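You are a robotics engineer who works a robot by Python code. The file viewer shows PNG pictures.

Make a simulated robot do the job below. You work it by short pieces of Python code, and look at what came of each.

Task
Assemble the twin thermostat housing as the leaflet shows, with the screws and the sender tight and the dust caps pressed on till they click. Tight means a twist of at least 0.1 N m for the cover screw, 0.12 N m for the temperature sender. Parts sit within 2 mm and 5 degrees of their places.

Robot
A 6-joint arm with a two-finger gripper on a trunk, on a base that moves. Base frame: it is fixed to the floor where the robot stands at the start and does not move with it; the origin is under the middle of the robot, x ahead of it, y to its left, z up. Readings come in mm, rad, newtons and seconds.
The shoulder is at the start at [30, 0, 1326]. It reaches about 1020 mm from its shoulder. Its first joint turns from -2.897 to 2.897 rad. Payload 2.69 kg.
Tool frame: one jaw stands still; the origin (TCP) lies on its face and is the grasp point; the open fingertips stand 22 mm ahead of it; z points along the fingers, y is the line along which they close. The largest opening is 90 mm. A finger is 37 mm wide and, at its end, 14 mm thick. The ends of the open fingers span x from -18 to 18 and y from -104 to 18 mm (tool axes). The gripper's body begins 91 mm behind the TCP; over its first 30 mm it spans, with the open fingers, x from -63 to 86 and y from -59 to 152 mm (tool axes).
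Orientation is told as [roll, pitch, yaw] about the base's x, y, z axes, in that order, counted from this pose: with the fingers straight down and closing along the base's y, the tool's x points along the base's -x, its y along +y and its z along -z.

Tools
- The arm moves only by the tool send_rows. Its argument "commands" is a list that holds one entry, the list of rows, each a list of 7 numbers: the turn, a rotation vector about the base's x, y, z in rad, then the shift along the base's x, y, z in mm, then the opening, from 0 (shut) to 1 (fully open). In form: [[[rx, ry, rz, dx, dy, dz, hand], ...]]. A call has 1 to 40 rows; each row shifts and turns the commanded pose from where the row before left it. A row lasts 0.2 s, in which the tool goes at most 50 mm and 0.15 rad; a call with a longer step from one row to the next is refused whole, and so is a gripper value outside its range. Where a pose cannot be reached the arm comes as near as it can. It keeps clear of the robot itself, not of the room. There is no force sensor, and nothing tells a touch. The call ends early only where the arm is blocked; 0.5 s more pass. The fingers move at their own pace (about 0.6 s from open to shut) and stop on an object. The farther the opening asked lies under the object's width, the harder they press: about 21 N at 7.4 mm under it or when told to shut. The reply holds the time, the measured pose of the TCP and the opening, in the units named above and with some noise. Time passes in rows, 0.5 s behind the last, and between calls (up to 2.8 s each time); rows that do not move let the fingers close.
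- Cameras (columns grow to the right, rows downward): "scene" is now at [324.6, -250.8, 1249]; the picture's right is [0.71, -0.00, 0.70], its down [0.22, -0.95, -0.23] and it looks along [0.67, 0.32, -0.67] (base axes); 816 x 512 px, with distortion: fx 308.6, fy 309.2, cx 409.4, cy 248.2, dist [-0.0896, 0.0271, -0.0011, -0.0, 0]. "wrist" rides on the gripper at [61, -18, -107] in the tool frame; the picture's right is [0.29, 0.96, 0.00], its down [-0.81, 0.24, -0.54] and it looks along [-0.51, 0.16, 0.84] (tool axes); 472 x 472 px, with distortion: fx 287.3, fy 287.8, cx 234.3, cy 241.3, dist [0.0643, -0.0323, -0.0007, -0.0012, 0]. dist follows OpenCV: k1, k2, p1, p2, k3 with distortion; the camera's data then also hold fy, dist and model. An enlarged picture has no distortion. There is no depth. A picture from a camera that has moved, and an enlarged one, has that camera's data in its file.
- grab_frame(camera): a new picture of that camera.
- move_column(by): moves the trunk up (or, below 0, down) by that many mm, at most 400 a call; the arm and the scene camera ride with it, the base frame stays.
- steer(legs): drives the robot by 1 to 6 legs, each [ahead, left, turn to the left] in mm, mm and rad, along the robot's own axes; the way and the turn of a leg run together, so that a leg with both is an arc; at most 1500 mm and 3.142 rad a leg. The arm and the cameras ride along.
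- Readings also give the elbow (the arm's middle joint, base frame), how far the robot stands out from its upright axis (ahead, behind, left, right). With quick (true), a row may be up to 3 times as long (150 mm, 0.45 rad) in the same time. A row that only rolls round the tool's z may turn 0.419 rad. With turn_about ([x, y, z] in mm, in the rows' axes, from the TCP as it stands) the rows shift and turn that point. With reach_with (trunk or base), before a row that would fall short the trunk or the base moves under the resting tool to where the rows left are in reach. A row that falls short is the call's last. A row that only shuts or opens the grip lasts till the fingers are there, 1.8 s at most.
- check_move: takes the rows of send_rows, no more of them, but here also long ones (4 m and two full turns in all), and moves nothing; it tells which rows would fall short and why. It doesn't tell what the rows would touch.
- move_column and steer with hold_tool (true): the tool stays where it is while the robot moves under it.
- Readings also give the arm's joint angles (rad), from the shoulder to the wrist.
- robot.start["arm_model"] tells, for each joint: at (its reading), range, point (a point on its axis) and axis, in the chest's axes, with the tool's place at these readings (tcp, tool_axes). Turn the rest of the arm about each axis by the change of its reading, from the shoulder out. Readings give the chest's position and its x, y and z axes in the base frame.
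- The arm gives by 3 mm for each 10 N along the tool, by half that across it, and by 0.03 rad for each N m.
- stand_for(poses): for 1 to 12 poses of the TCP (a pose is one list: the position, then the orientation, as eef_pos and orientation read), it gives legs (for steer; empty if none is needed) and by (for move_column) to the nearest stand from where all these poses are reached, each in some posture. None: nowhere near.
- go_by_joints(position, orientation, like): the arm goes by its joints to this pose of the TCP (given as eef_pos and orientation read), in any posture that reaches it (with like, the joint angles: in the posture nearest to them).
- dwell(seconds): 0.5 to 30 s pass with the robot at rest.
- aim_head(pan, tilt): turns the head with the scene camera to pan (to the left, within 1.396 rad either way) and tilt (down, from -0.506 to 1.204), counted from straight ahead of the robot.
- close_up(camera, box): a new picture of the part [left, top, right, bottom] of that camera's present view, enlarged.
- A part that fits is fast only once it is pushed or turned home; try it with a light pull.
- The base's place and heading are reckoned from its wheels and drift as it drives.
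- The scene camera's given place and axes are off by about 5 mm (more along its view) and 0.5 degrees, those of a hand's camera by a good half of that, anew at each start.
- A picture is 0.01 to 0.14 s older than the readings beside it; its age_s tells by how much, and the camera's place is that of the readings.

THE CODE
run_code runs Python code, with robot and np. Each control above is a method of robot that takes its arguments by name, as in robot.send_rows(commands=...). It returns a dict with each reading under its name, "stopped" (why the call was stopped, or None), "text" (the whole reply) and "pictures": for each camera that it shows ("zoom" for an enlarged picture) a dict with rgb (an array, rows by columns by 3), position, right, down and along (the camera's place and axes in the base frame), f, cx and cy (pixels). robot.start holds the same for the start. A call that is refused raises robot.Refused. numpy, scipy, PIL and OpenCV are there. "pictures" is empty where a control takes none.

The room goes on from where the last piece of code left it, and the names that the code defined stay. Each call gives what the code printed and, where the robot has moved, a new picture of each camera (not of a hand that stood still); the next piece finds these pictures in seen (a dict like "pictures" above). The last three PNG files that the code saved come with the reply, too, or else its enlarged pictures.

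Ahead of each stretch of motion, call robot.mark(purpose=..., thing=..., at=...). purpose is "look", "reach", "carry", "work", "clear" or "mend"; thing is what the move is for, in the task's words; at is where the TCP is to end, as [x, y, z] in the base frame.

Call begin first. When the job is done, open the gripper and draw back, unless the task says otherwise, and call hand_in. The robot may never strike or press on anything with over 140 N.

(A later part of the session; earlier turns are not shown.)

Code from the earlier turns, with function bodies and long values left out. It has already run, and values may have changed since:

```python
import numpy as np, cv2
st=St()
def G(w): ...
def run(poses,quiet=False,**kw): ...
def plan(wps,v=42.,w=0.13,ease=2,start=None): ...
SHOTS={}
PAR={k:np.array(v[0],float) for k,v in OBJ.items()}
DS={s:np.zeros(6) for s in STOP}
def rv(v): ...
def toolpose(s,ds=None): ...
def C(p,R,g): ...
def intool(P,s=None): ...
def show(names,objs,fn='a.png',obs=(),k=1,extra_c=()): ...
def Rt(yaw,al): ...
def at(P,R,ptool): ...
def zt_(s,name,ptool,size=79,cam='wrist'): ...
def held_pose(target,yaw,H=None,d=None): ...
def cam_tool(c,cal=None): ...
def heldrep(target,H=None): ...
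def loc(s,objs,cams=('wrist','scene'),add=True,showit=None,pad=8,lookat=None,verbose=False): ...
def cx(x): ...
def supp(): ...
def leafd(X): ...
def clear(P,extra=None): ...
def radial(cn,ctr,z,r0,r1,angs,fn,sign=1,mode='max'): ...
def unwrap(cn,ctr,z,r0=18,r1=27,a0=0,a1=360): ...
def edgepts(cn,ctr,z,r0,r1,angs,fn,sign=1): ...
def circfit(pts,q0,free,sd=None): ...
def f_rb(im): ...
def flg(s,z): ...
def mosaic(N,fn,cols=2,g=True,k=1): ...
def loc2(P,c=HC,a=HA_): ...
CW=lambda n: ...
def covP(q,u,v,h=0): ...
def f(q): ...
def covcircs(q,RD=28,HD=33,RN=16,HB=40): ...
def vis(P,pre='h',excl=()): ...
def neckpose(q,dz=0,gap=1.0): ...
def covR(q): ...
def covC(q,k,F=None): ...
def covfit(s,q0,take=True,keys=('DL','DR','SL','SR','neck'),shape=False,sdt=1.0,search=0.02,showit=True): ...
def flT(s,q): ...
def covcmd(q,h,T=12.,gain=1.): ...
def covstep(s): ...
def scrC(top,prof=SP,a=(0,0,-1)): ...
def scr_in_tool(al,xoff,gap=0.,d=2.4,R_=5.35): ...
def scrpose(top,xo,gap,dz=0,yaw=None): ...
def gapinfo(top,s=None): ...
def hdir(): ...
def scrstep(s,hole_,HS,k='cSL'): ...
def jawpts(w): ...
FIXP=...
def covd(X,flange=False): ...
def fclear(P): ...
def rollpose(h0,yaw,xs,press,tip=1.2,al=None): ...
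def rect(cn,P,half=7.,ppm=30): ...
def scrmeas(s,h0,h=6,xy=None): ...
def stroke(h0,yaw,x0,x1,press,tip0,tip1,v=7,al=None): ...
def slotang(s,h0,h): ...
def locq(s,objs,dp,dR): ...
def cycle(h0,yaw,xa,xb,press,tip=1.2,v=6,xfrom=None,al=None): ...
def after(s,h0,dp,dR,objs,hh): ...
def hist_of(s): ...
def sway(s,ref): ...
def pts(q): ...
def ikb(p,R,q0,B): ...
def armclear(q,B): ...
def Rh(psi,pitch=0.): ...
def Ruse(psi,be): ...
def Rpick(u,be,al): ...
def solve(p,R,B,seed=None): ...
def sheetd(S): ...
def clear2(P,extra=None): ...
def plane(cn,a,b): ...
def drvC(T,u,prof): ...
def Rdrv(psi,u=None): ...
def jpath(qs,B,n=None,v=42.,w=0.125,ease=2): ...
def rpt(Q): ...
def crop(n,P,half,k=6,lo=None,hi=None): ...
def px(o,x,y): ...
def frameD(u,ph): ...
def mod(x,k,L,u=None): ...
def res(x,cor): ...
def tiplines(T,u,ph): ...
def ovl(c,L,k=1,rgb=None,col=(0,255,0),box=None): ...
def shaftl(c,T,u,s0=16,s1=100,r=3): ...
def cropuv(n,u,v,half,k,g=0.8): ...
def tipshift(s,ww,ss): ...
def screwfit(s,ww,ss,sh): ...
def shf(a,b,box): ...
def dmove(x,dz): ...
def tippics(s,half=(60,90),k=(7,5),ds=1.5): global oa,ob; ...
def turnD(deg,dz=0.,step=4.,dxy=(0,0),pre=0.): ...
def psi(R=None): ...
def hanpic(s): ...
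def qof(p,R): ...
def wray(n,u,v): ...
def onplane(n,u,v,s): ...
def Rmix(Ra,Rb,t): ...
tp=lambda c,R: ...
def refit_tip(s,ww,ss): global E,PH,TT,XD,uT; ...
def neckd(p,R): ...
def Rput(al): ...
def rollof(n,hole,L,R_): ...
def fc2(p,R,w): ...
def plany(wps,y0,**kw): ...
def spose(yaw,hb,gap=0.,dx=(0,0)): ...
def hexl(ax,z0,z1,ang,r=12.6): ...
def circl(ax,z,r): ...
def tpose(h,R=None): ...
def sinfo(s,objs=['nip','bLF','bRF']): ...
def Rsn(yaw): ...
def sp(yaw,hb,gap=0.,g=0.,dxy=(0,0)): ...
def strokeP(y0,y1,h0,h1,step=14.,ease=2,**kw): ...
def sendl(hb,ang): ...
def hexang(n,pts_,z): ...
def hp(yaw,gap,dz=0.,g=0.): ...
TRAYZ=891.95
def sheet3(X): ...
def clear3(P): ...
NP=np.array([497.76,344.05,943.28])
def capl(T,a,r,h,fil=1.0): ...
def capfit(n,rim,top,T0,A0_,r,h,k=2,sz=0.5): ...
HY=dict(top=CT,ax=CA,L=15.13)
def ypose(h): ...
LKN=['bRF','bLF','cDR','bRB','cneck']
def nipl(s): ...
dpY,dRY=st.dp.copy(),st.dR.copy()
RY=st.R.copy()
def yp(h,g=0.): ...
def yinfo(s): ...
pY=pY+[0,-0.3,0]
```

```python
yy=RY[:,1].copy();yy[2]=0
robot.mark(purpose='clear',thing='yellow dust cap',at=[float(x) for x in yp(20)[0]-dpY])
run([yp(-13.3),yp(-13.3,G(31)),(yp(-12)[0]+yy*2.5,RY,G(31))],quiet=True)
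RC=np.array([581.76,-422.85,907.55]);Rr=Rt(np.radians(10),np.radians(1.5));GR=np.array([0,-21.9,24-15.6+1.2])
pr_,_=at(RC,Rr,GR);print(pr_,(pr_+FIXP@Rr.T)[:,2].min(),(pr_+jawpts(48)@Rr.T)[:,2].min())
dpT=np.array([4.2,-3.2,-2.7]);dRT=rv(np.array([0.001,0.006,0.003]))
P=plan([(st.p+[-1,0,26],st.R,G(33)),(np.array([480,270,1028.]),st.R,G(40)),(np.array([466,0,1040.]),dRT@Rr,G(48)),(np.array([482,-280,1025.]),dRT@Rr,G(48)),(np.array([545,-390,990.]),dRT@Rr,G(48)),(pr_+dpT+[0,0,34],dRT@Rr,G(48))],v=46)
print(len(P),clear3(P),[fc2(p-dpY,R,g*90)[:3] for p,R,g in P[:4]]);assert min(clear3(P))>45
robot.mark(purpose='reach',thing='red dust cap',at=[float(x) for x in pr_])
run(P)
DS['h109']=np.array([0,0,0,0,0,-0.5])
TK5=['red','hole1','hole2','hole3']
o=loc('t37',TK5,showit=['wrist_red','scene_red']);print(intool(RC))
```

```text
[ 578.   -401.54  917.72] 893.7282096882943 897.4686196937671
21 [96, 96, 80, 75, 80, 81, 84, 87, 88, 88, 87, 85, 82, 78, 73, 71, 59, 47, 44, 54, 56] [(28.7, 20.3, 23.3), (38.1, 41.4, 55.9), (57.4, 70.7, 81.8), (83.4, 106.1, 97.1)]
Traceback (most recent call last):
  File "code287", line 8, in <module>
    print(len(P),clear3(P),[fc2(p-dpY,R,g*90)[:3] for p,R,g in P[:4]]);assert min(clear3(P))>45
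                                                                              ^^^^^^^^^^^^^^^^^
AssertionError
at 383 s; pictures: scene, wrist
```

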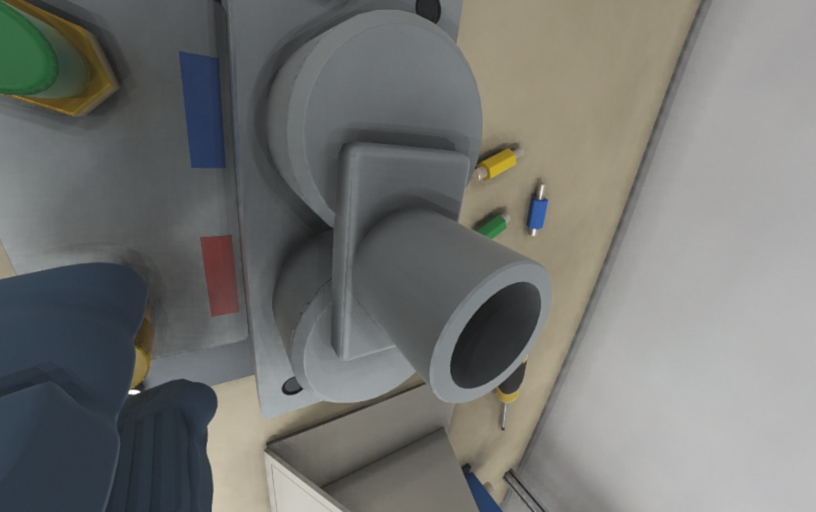

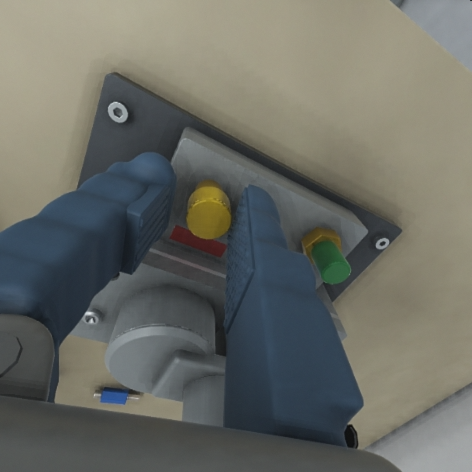

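```python
P0=[(st.p+[0,0,7],st.R,G(31)),(st.p+[0,0,21],st.R,G(32))]
P=P0+plan([(st.p+[-4,-6,45],st.R,G(35)),(np.array([478,260,1030.]),st.R,G(40)),(np.array([466,0,1040.]),dRT@Rr,G(48)),(np.array([478,-290,1022.]),dRT@Rr,G(48)),(np.array([535,-398,988.]),dRT@Rr,G(48)),(pr_+dpT+[0,0,34],dRT@Rr,G(48))],v=46,start=P0[-1])
print(len(P),clear3(P));assert min(clear3(P))>45
robot.mark(purpose='reach',thing='red dust cap',at=[float(x) for x in pr_])
run(P)
DS['h109']=np.array([0,0,0,0,0,-0.5])
TK5=['red','hole1','hole2','hole3']
o=loc('t37',TK5,showit=['wrist_red','scene_red']);print(intool(RC))
```

```text
23 [95, 98, 100, 93, 78, 78, 79, 83, 85, 87, 88, 88, 87, 85, 82, 78, 75, 74, 66, 58, 51, 55, 56]
t 388.9 cmd [ 582.2  -404.74  949.02] [0.028, 0.006, 0.178] meas [578.8, -400.0, 950.6] [0.023, -0.003, 0.176] err [-3.4   4.74  1.58] w 47.5 chest [6.4, -2.9, 1325.3] J [0.642, 1.192, 0.0, 1.201, 0.026, 0.759, -0.836]
good pts 297 in 4 poor [('wrist_hole3', 'hole3', 90, 1.5), ('scene_red', 'red', 42, 1.1)] DS [ 0.26 -0.07 -0.46  0.04  0.02 -1.17]
true [ 578.66 -400.61  951.54] [0.0242, -0.005, 0.1715] cmd-true [ 3.54 -4.13 -2.52] [ 2.12 11.27  6.09]
[  0.96 -23.5   43.43]
at 389 s; pictures: scene, wrist, a.png
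```

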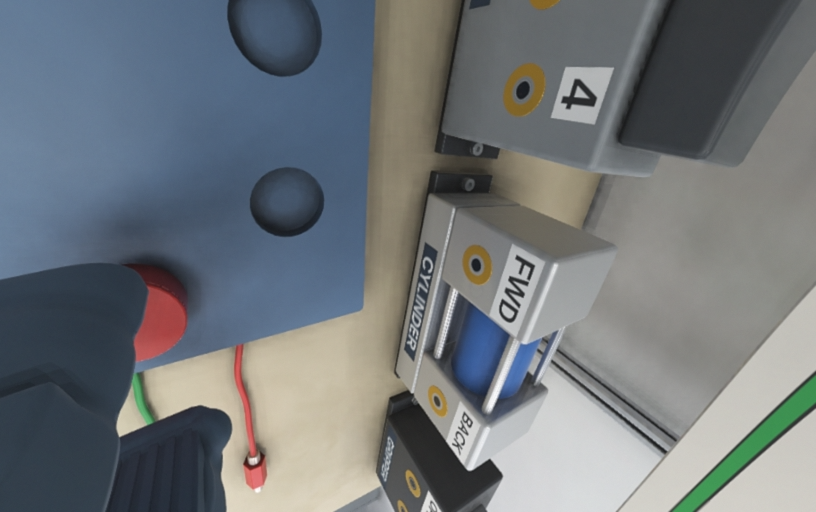

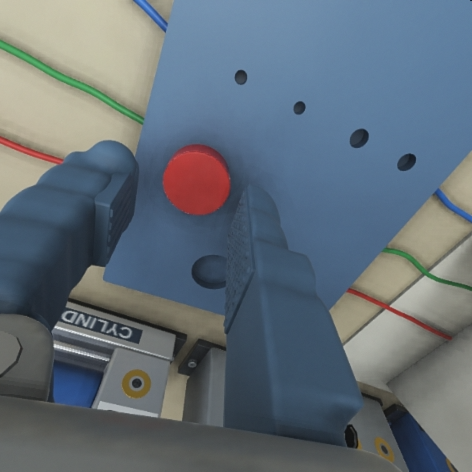

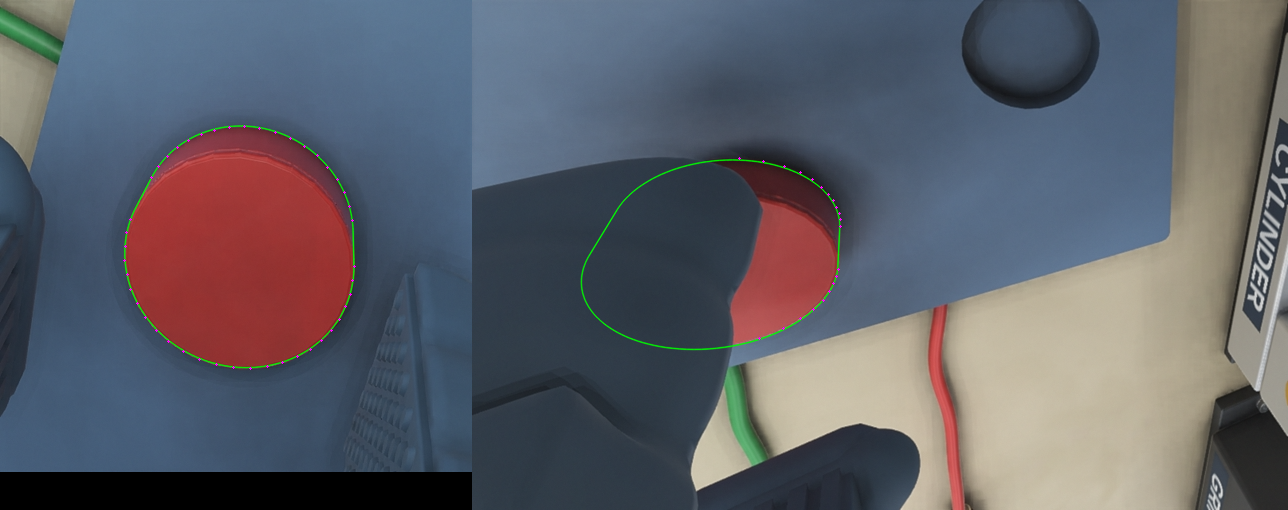

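```python
robot.mark(purpose='reach',thing='red dust cap',at=[float(x) for x in pr_])
run(plan([C(pr_+[0.3,0,17],Rr,G(48)),C(pr_+[0.5,-0.3,0],Rr,G(48))],v=14))
o=loc('t38',TK5,showit=['wrist_red','scene_red']);p,R=toolpose('t38');print(intool(RC),(p+FIXP@R.T)[:,2].min()-TRAYZ)
```

```text
t 390.3 cmd [ 582.04 -405.96  915.2 ] [0.03, 0.011, 0.181] meas [580.6, -402.0, 916.3] [0.026, 0.008, 0.176] err [-1.44  3.96  1.1 ] w 47.5 chest [6.4, -3.0, 1325.2] J [0.641, 1.267, 0.0, 1.138, 0.019, 0.756, -0.829]
good pts 219 in 3 poor [('wrist_red', 'red', 76, 1.0), ('wrist_hole3', 'hole3', 85, 2.6), ('scene_red', 'red', 33, 1.2)] DS [-0.67 -0.21  0.18  0.    0.06 -0.86]
true [ 580.31 -402.44  918.28] [0.0263, 0.0057, 0.1725] cmd-true [ 1.73 -3.52 -3.08] [3.01 5.63 8.14]
[  2.02 -20.63  10.21] 2.235733080439104
at 390 s; pictures: scene, wrist, a.png
```

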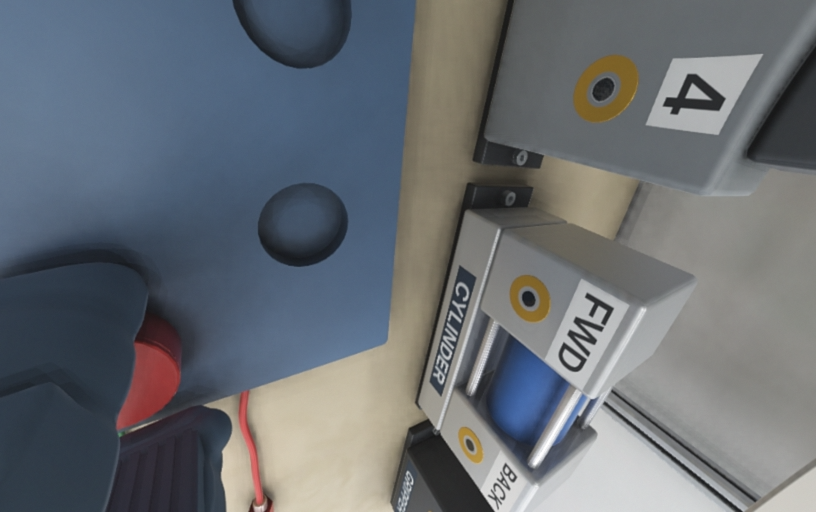

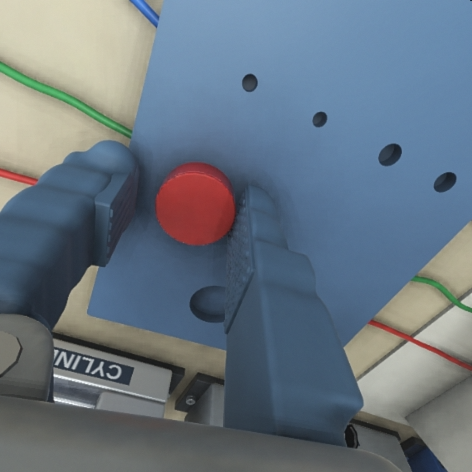

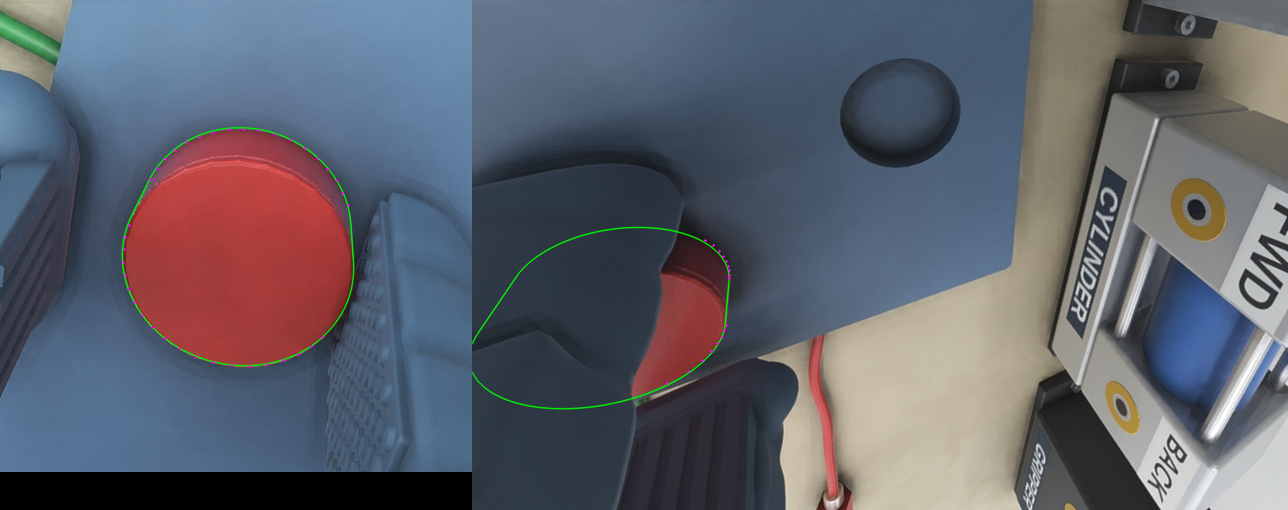

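```python
p1=st.p+st.R@np.array([0.8,-0.9,0])+[0,0,-0.8]
robot.mark(purpose='reach',thing='red dust cap',at=[float(x) for x in p1-st.dp])
run([(p1,st.R,G(48)),(p1,st.R,G(40)),(p1,st.R,0.)])
o=loc('t39',TK5[1:],lookat=TK5,add=False);p,R=toolpose('t39');print(intool(RC),(p+FIXP@R.T)[:,2].min()-TRAYZ,R.T@[0,0,-1])
show(['t39_wrist_red','t39_scene_red'],['red'])
```

```text
t 391.4 cmd [ 581.42 -406.99  914.39] [0.03, 0.011, 0.181] meas [579.5, -403.1, 915.9] [0.029, 0.008, 0.179] err [-1.92  3.89  1.51] w 36.8 chest [6.4, -3.1, 1325.2] J [0.644, 1.269, 0.0, 1.134, 0.019, 0.759, -0.833]
good pts 218 in 3 poor [('wrist_hole3', 'hole3', 41, 2.0)] DS [ 0.53 -0.37 -0.26 -0.02 -0.01 -0.46]
true [ 579.48 -402.85  917.61] [0.028, 0.0082, 0.1747] cmd-true [ 1.94 -4.14 -3.22] [1.8  2.88 5.93]
[  1.15 -20.36   9.5 ] 1.5137686071082044 [-0.01 -0.03  1.  ]
at 391 s; pictures: scene, wrist, a.png
```

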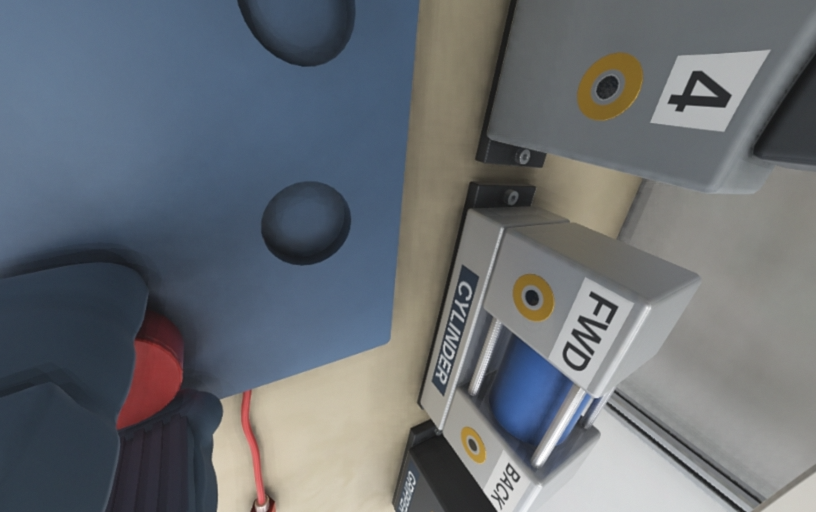

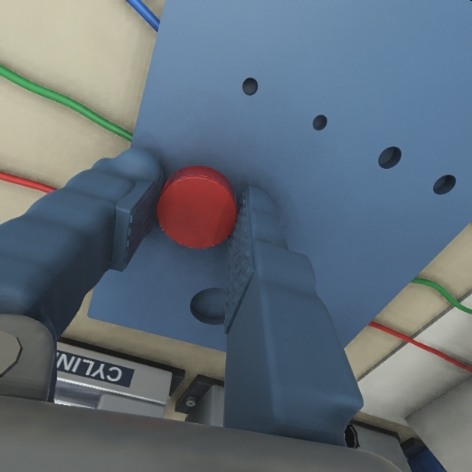

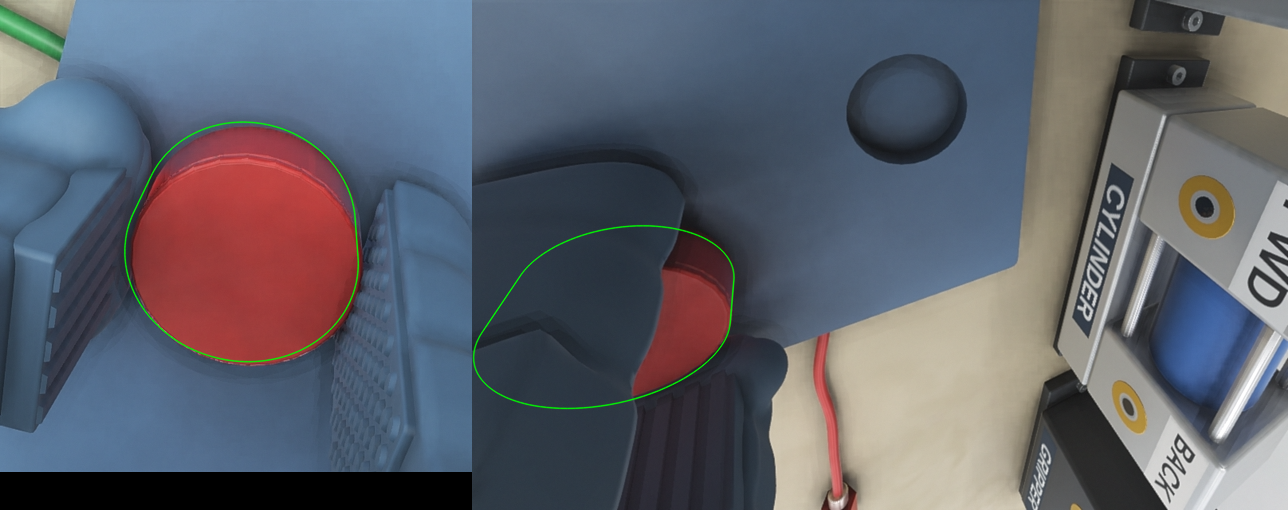

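```python
print(PAR['cneck']);NK=np.array(PAR['cneck'][:3]);
CT=np.array([0.7,-19.6,9.5]);CA=np.array([-0.005,-0.025,1.]);CA/=np.linalg.norm(CA);HR=dict(top=CT,ax=CA,L=15.12)
pn,Rn=held_pose(NK+[0,0,14],np.radians(10),HR);print(pn)
dpH=np.array([1.0,-2.8,-2.6]);dRH=rv(np.array([0.002,0.007,0.003]))
P=[(st.p+[0,0,5],st.R,0.)];P+=plan([(st.p+[-6,0,36],st.R,0.),(np.array([530,-398,992.]),st.R,0.),(np.array([477,-290,1025.]),st.R,0.),(np.array([468,0,1052.]),dRH@Rn,0.),(np.array([490,250,1072.]),dRH@Rn,0.),(np.array([550,372,1070.]),dRH@Rn,0.),(pn+dpH,dRH@Rn,0.)],v=46,start=P[0])
print(len(P),clear3(P),[fc2(p-dpH,R,38)[:3] for p,R,g in P[-5:]]);assert min(clear3(P))>45
robot.mark(purpose='carry',thing='red dust cap',at=[float(x) for x in pn])
run(P)
DS['t39']=DS['h104'].copy()
LKK=['cneck','bRF','bLF','cDR','cDL','bRB','bLB']
o=loc('h110',LKK);print(intool(NK))
zt_('h110','held',CT+CA*12,130,'wrist');zt_('h110','held',CT+CA*20,240,'scene')
def nekl(s): p,R=toolpose(s);return [(circl(NK,z,r)[0]-p)@R for z,r in((NK[2],PAR['cneck'][3]),(NK[2]-.5,16),(981,16))]
mosaic([ovl(cam_tool(SHOTS[n]),capl(CT,CA,18.83,15.12,0)+nekl('h110'),k) for n,k in (('h110_wrist_held',2),('h110_scene_held',1))],'a.png',2)
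```

```text
[ 575.98  382.13 1014.     11.92]
[ 573.36  401.32 1053.1 ]
24 [59, 58, 56, 55, 64, 70, 77, 77, 81, 84, 87, 89, 91, 93, 93, 93, 91, 88, 87, 82, 91, 113, 128, 132] [(83.9, 112.3, 130.8), (48.5, 83.8, 129.7), (34.2, 50.5, 129.9), (21.1, 28.1, 117.5), (15.2, 20.1, 110.1)]
t 397.3 cmd [ 574.36  398.52 1050.5 ] [0.028, 0.012, 0.178] meas [569.7, 404.0, 1051.1] [0.026, 0.01, 0.176] err [-4.66  5.48  0.6 ] w 36.8 chest [7.1, 2.6, 1326.5] J [-0.632, 0.995, 0.0, 1.312, 0.037, 0.827, 0.433]
good pts 329 in 6 poor [('wrist_bLF', 'bLF', 90, 2.2), ('scene_bLB', 'bLB', 90, 1.7)] DS [-0.26 -0.18 -0.82  0.05 -0.18 -0.44]
true [ 571.32  402.7  1051.51] [0.0273, 0.0061, 0.1753] cmd-true [ 3.03 -4.18 -1.01] [-0.09  5.56  2.31]
[ -1.23 -22.09  36.91]
at 397 s; pictures: scene, wrist, a.png
```

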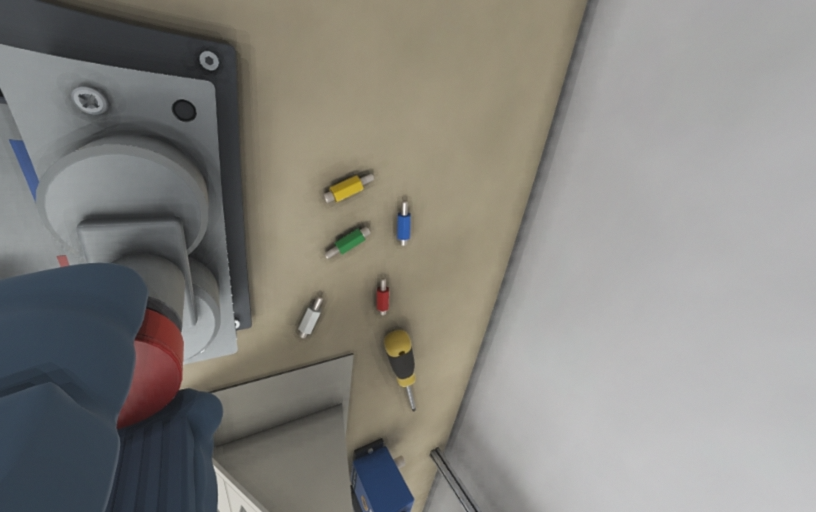

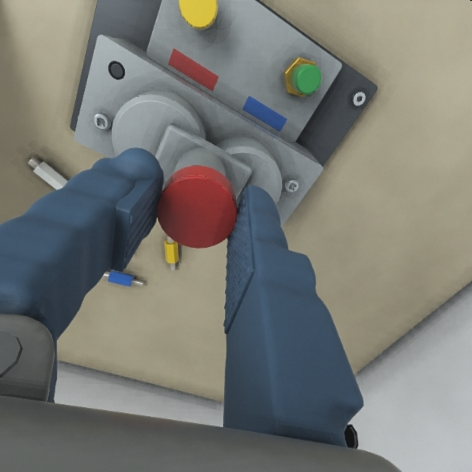

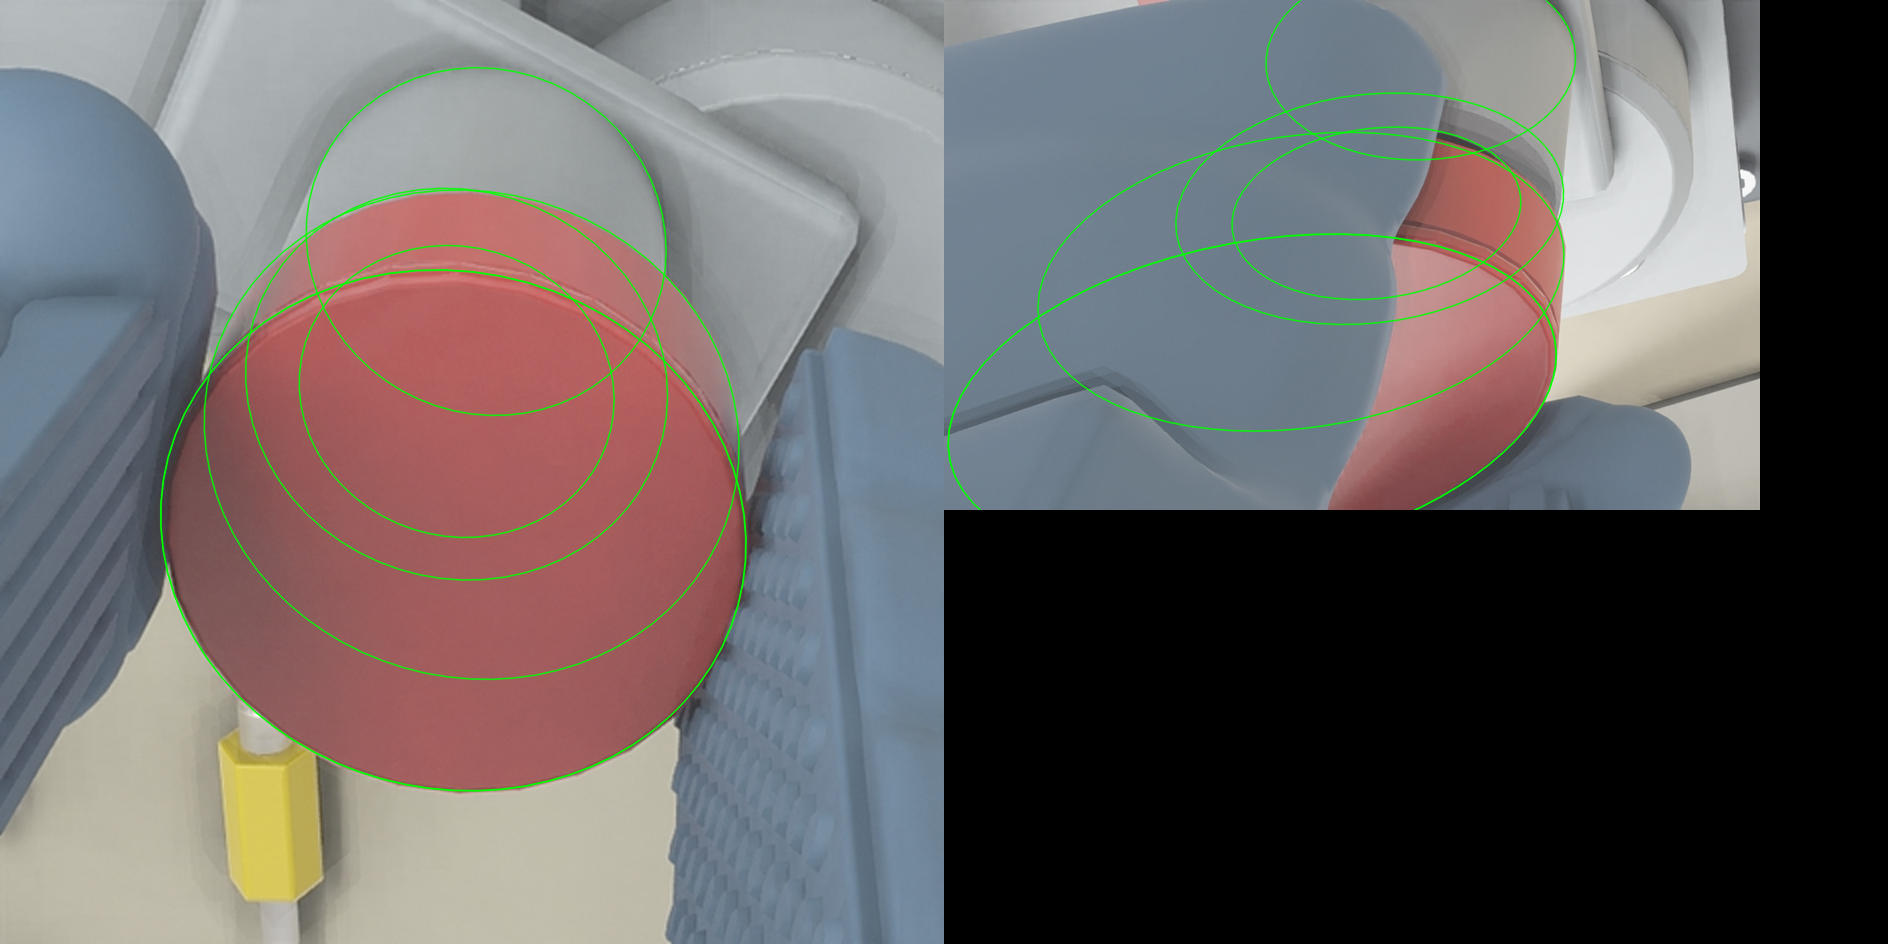

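```python
CT=np.array([0.55,-19.45,9.5]);HR=dict(top=CT,ax=CA,L=15.12)
def rpose(h): return held_pose(NK+[0,0,h],np.radians(10),HR)
robot.mark(purpose='carry',thing='red dust cap',at=[float(x) for x in rpose(1.5)[0]])
p,R,_=C(*rpose(1.5),0.);p=p+[-0.5,0.3,-0.3]
run(plan([(p+[0,0,4.5],R,0.),(p,R,0.)],v=6))
LKK=['bLF','cDR','cDL','bRB','bLB']
o=loc('h111',LKK);e=heldrep(NK,HR)
zt_('h111','held',CT+CA*12,130,'wrist');zt_('h111','held',CT+CA*20,240,'scene')
mosaic([ovl(cam_tool(SHOTS[n]),capl(CT,CA,18.83,15.12,0)+nekl('h111'),k) for n,k in (('h111_wrist_held',2),('h111_scene_held',1))],'a.png',2)
```

```text
t 398.4 cmd [ 575.77  397.26 1039.29] [0.026, 0.01, 0.177] meas [572.0, 400.8, 1040.5] [0.026, 0.01, 0.176] err [-3.77  3.54  1.21] w 36.8 chest [7.2, 2.8, 1326.4] J [-0.628, 1.011, 0.0, 1.311, 0.037, 0.813, 0.428]
good pts 286 in 5 poor [('wrist_bLF', 'bLF', 90, 2.3), ('scene_bLB', 'bLB', 90, 1.4)] DS [ 0.56 -0.75 -0.89  0.04 -0.15 -0.46]
true [ 573.21  399.97 1041.85] [0.0266, 0.0057, 0.1753] cmd-true [ 2.56 -2.71 -2.56] [-1.55  4.58  1.66]
part end - target [-0.04 -1.14  2.72] axis [-0.001, 0.001, -1.0]
at 398 s; pictures: scene, wrist, a.png
```

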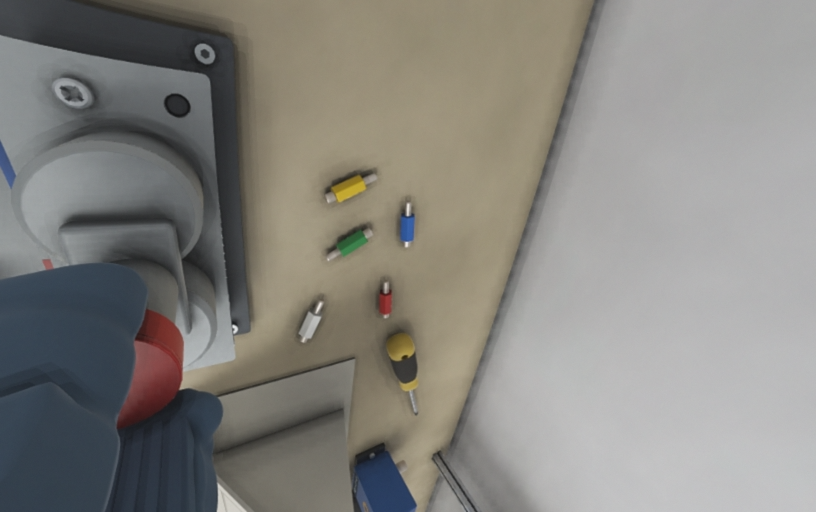

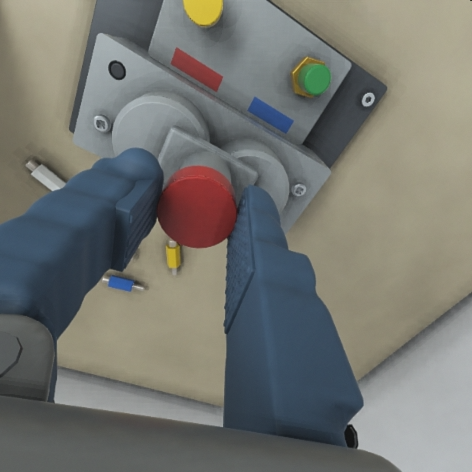

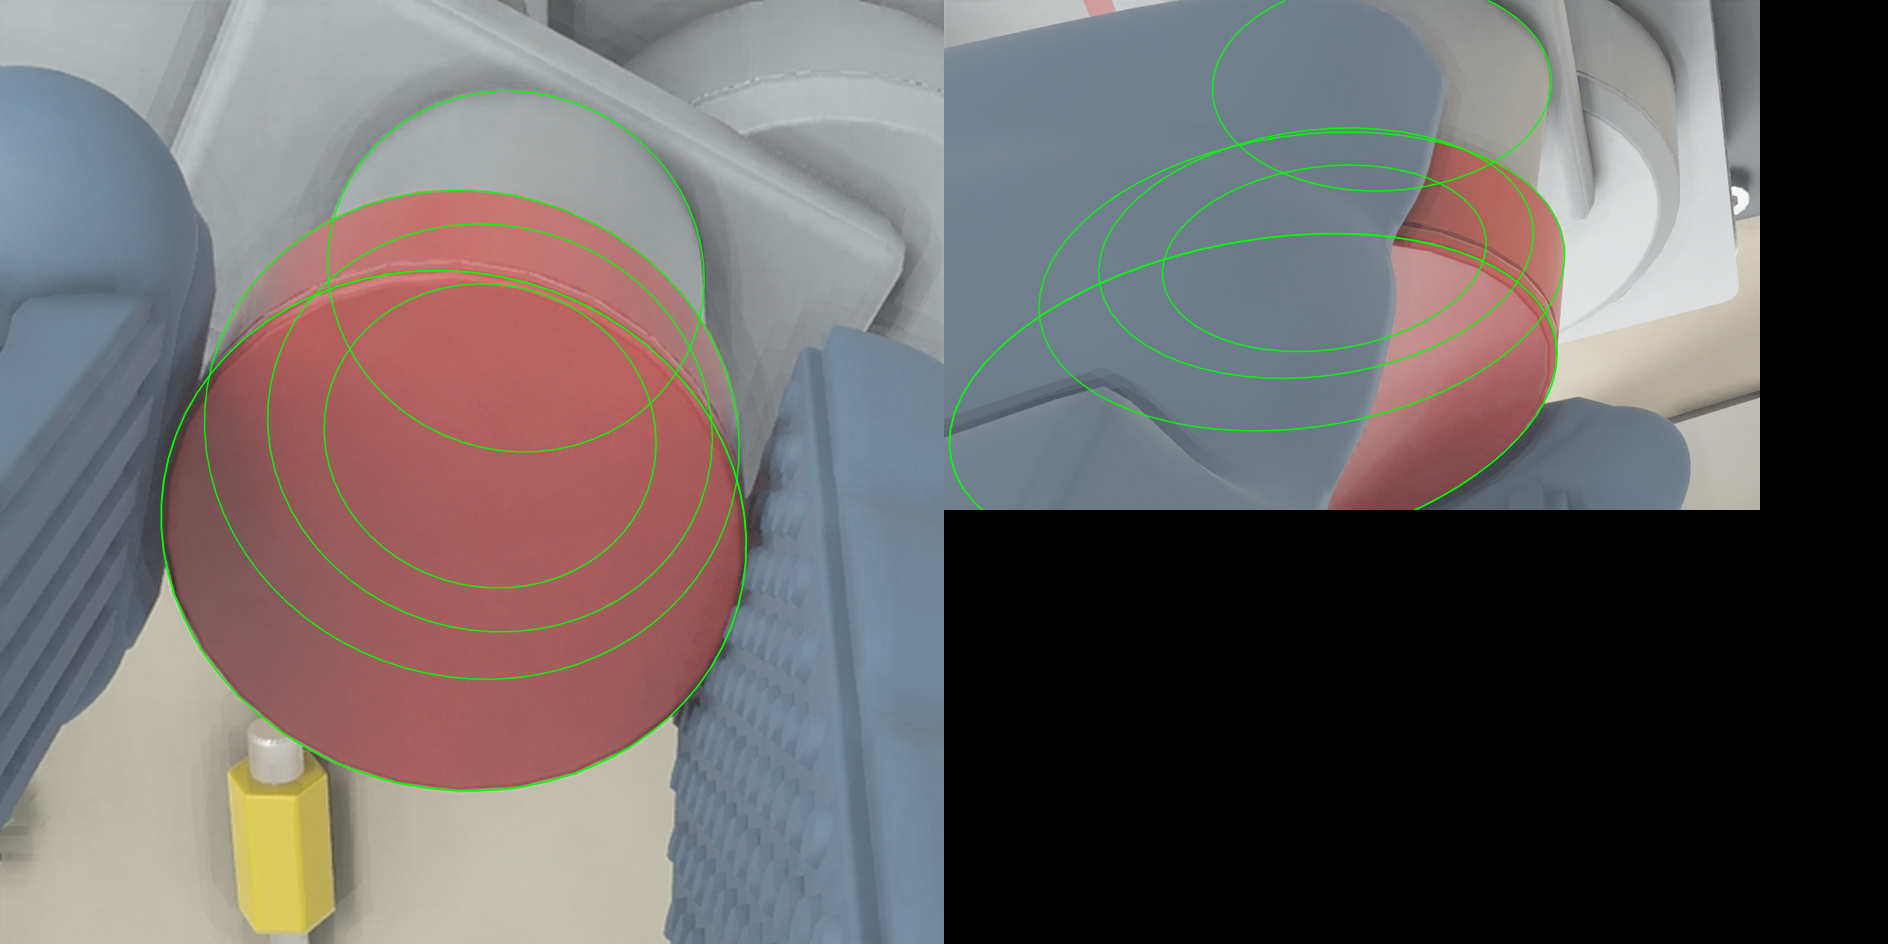

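```python
robot.mark(purpose='carry',thing='red dust cap',at=[float(x) for x in rpose(0.7)[0]])
p=st.p+[0,1.0,-1.9]
run([(p+[0,0,0.9],st.R,0.),(p,st.R,0.)])
o=loc('h112',LKK);e=heldrep(NK,HR)
zt_('h112','held',CT+CA*12,130,'wrist')
mosaic([ovl(cam_tool(SHOTS['h112_wrist_held']),capl(CT,CA,18.83,15.12,0)+nekl('h112'),1)],'a.png',1)
```

```text
t 399.2 cmd [ 575.77  398.26 1037.39] [0.026, 0.01, 0.177] meas [571.6, 402.2, 1039.4] [0.026, 0.01, 0.176] err [-4.17  3.94  2.01] w 36.8 chest [7.2, 2.8, 1326.5] J [-0.63, 1.014, 0.0, 1.307, 0.037, 0.813, 0.429]
good pts 132 in 2 poor [('wrist_bLF', 'bLF', 71, 2.7), ('wrist_bRB', 'bRB', 20, 1.6), ('scene_cDL', 'cDL', 86, 1.3), ('scene_bLB', 'cDL', 40, 1.2), ('scene_bLB', 'bLB', 90, 1.2)] DS [ 0.98 -0.14 -0.42 -0.08 -0.27 -0.34]
true [ 573.23  401.37 1039.64] [0.0256, 0.0082, 0.1755] cmd-true [ 2.54 -3.11 -2.25] [-0.14  2.31  1.39]
part end - target [-0.07  0.23  0.53] axis [-0.003, 0.0, -1.0]
at 399 s; pictures: scene, wrist, a.png
```

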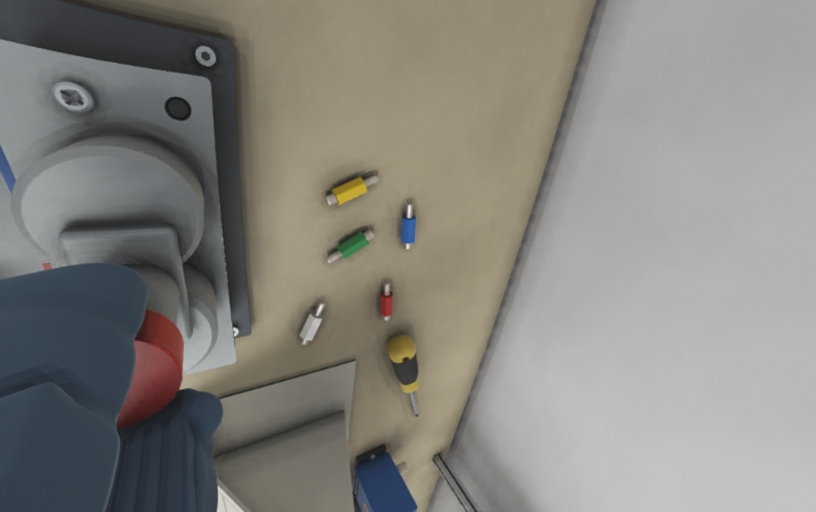

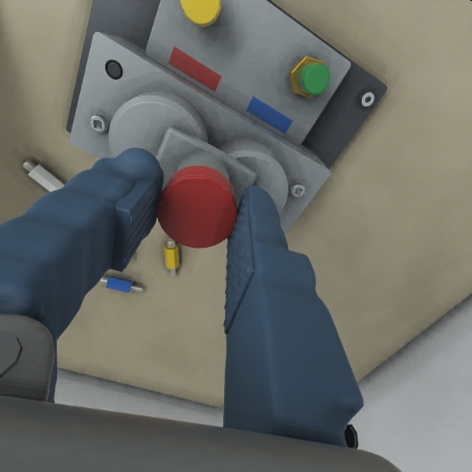

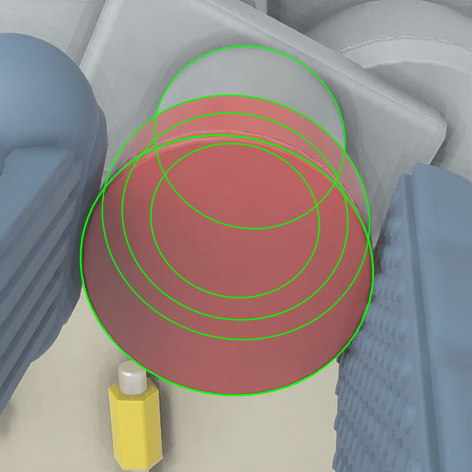

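```python
dpY,dRY=st.dp.copy(),st.dR.copy();pY=st.p.copy();RY=st.R.copy();hY=0.53
def rinfo(s):
    locq(s,LKK,dpY,dRY);heldrep(NK,HR);zt_(s,'held',CT+CA*12,130,'wrist')
    mosaic([ovl(cam_tool(SHOTS[s+'_wrist_held']),capl(CT,CA,18.83,15.12,0)+nekl(s)[2:],2)],'a.png',1)
robot.mark(purpose='work',thing='press the red dust cap on',at=[float(x) for x in yp(-13)[0]-dpY])
run([yp(h) for h in(-0.7,-2.2,-4)])
locq('h113',LKK,dpY,dRY);e=heldrep(NK,HR)
if e[2]<-2.5:
    run([yp(h) for h in(-6.5,-9.5,-12,-13.7)])
    rinfo('h114')
```

```text
t 400.1 cmd [ 575.77  398.26 1032.86] [0.026, 0.01, 0.177] meas [571.7, 402.4, 1034.4] [0.025, 0.003, 0.176] err [-4.07  4.14  1.54] w 36.8 chest [7.1, 2.8, 1326.4] J [-0.632, 1.018, 0.0, 1.312, 0.031, 0.798, 0.435]
h113 n 7 deflection (tool) [-0.79  0.3   0.77] rot [-0.7  8.9 -0.8]
part end - target [-0.59 -0.2  -3.23] axis [0.006, 0.001, -1.0]
t 401.1 cmd [ 575.77  398.26 1023.16] [0.026, 0.01, 0.177] meas [572.5, 401.5, 1026.6] [0.025, 0.003, 0.176] err [-3.27  3.24  3.44] w 36.8 chest [7.2, 2.8, 1326.5] J [-0.63, 1.033, 0.0, 1.309, 0.031, 0.787, 0.433]
h114 n 6 deflection (tool) [0.05 0.42 1.1 ] rot [-1.7  7.6 -0.2]
part end - target [  0.25  -0.21 -12.58] axis [0.004, -0.0, -1.0]
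at 401 s; pictures: scene, wrist, a.png
```

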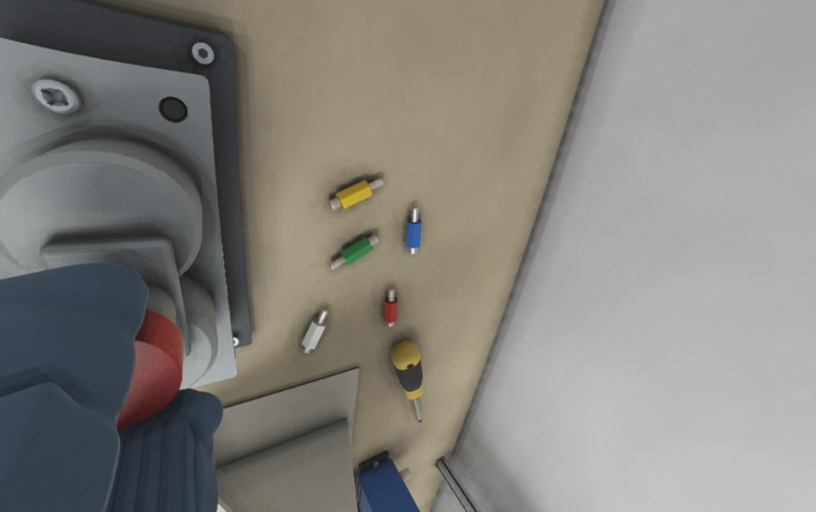

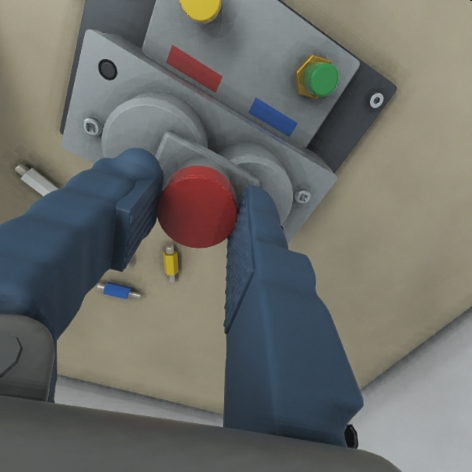

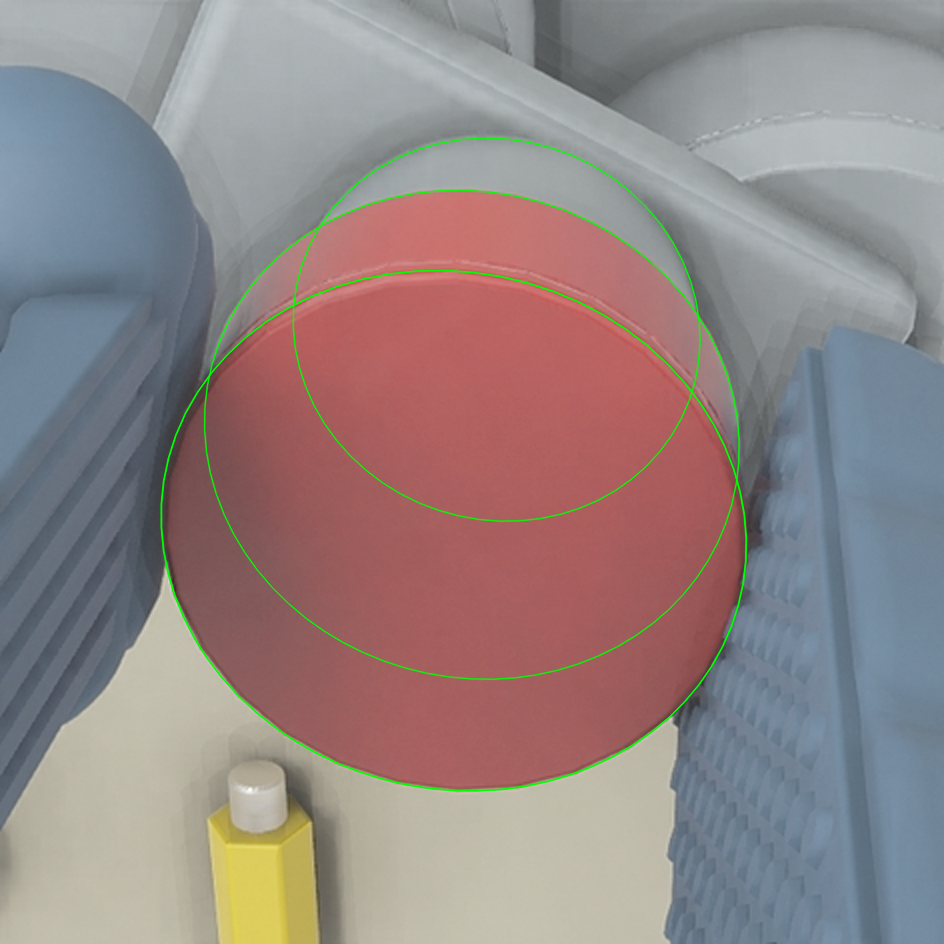

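```python
robot.mark(purpose='work',thing='press the red dust cap home and test it with a light pull',at=[float(x) for x in yp(-13.5)[0]-dpY])
run([yp(h) for h in(-15.3,-17,-18.3,-19.2)])
locq('h115',LKK,dpY,dRY);e1=heldrep(NK,HR)
zt_('h115','held',CT+CA*12,130,'wrist');i1=ovl(cam_tool(SHOTS['h115_wrist_held']),capl(CT,CA,18.83,15.12,0)+nekl('h115')[2:],2)
run([yp(h) for h in(-16.5,-14,-12.3,-11.3)])
locq('h116',LKK,dpY,dRY);e2=heldrep(NK,HR)
zt_('h116','held',CT+CA*12,130,'wrist');mosaic([i1,ovl(cam_tool(SHOTS['h116_wrist_held']),capl(CT,CA,18.83,15.12,0)+nekl('h116')[2:],2)],'a.png',2)
```

```text
t 402.1 cmd [ 575.77  398.26 1017.66] [0.026, 0.01, 0.177] meas [573.0, 401.8, 1023.0] [0.019, 0.004, 0.172] err [-2.77  3.54  5.34] w 36.8 chest [6.5, 1.6, 1325.0] J [-0.632, 1.044, 0.0, 1.292, 0.024, 0.798, 0.445]
h115 n 6 deflection (tool) [-0.23  0.11  5.47] rot [-7.4  7.2 -4. ]
part end - target [ -0.12  -0.18 -13.59] axis [0.005, -0.006, -1.0]
t 403.2 cmd [ 575.77  398.26 1025.56] [0.026, 0.01, 0.177] meas [573.0, 401.7, 1023.0] [0.022, 0.007, 0.173] err [-2.77  3.44 -2.56] w 36.8 chest [7.9, 3.4, 1325.6] J [-0.63, 1.038, 0.0, 1.3, 0.03, 0.796, 0.44]
h116 n 6 deflection (tool) [ 0.01  0.38 -2.58] rot [-5.4  2.9 -4. ]
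part end - target [  0.    -0.22 -13.78] axis [0.0, -0.005, -1.0]
at 403 s; pictures: scene, wrist, a.png
```

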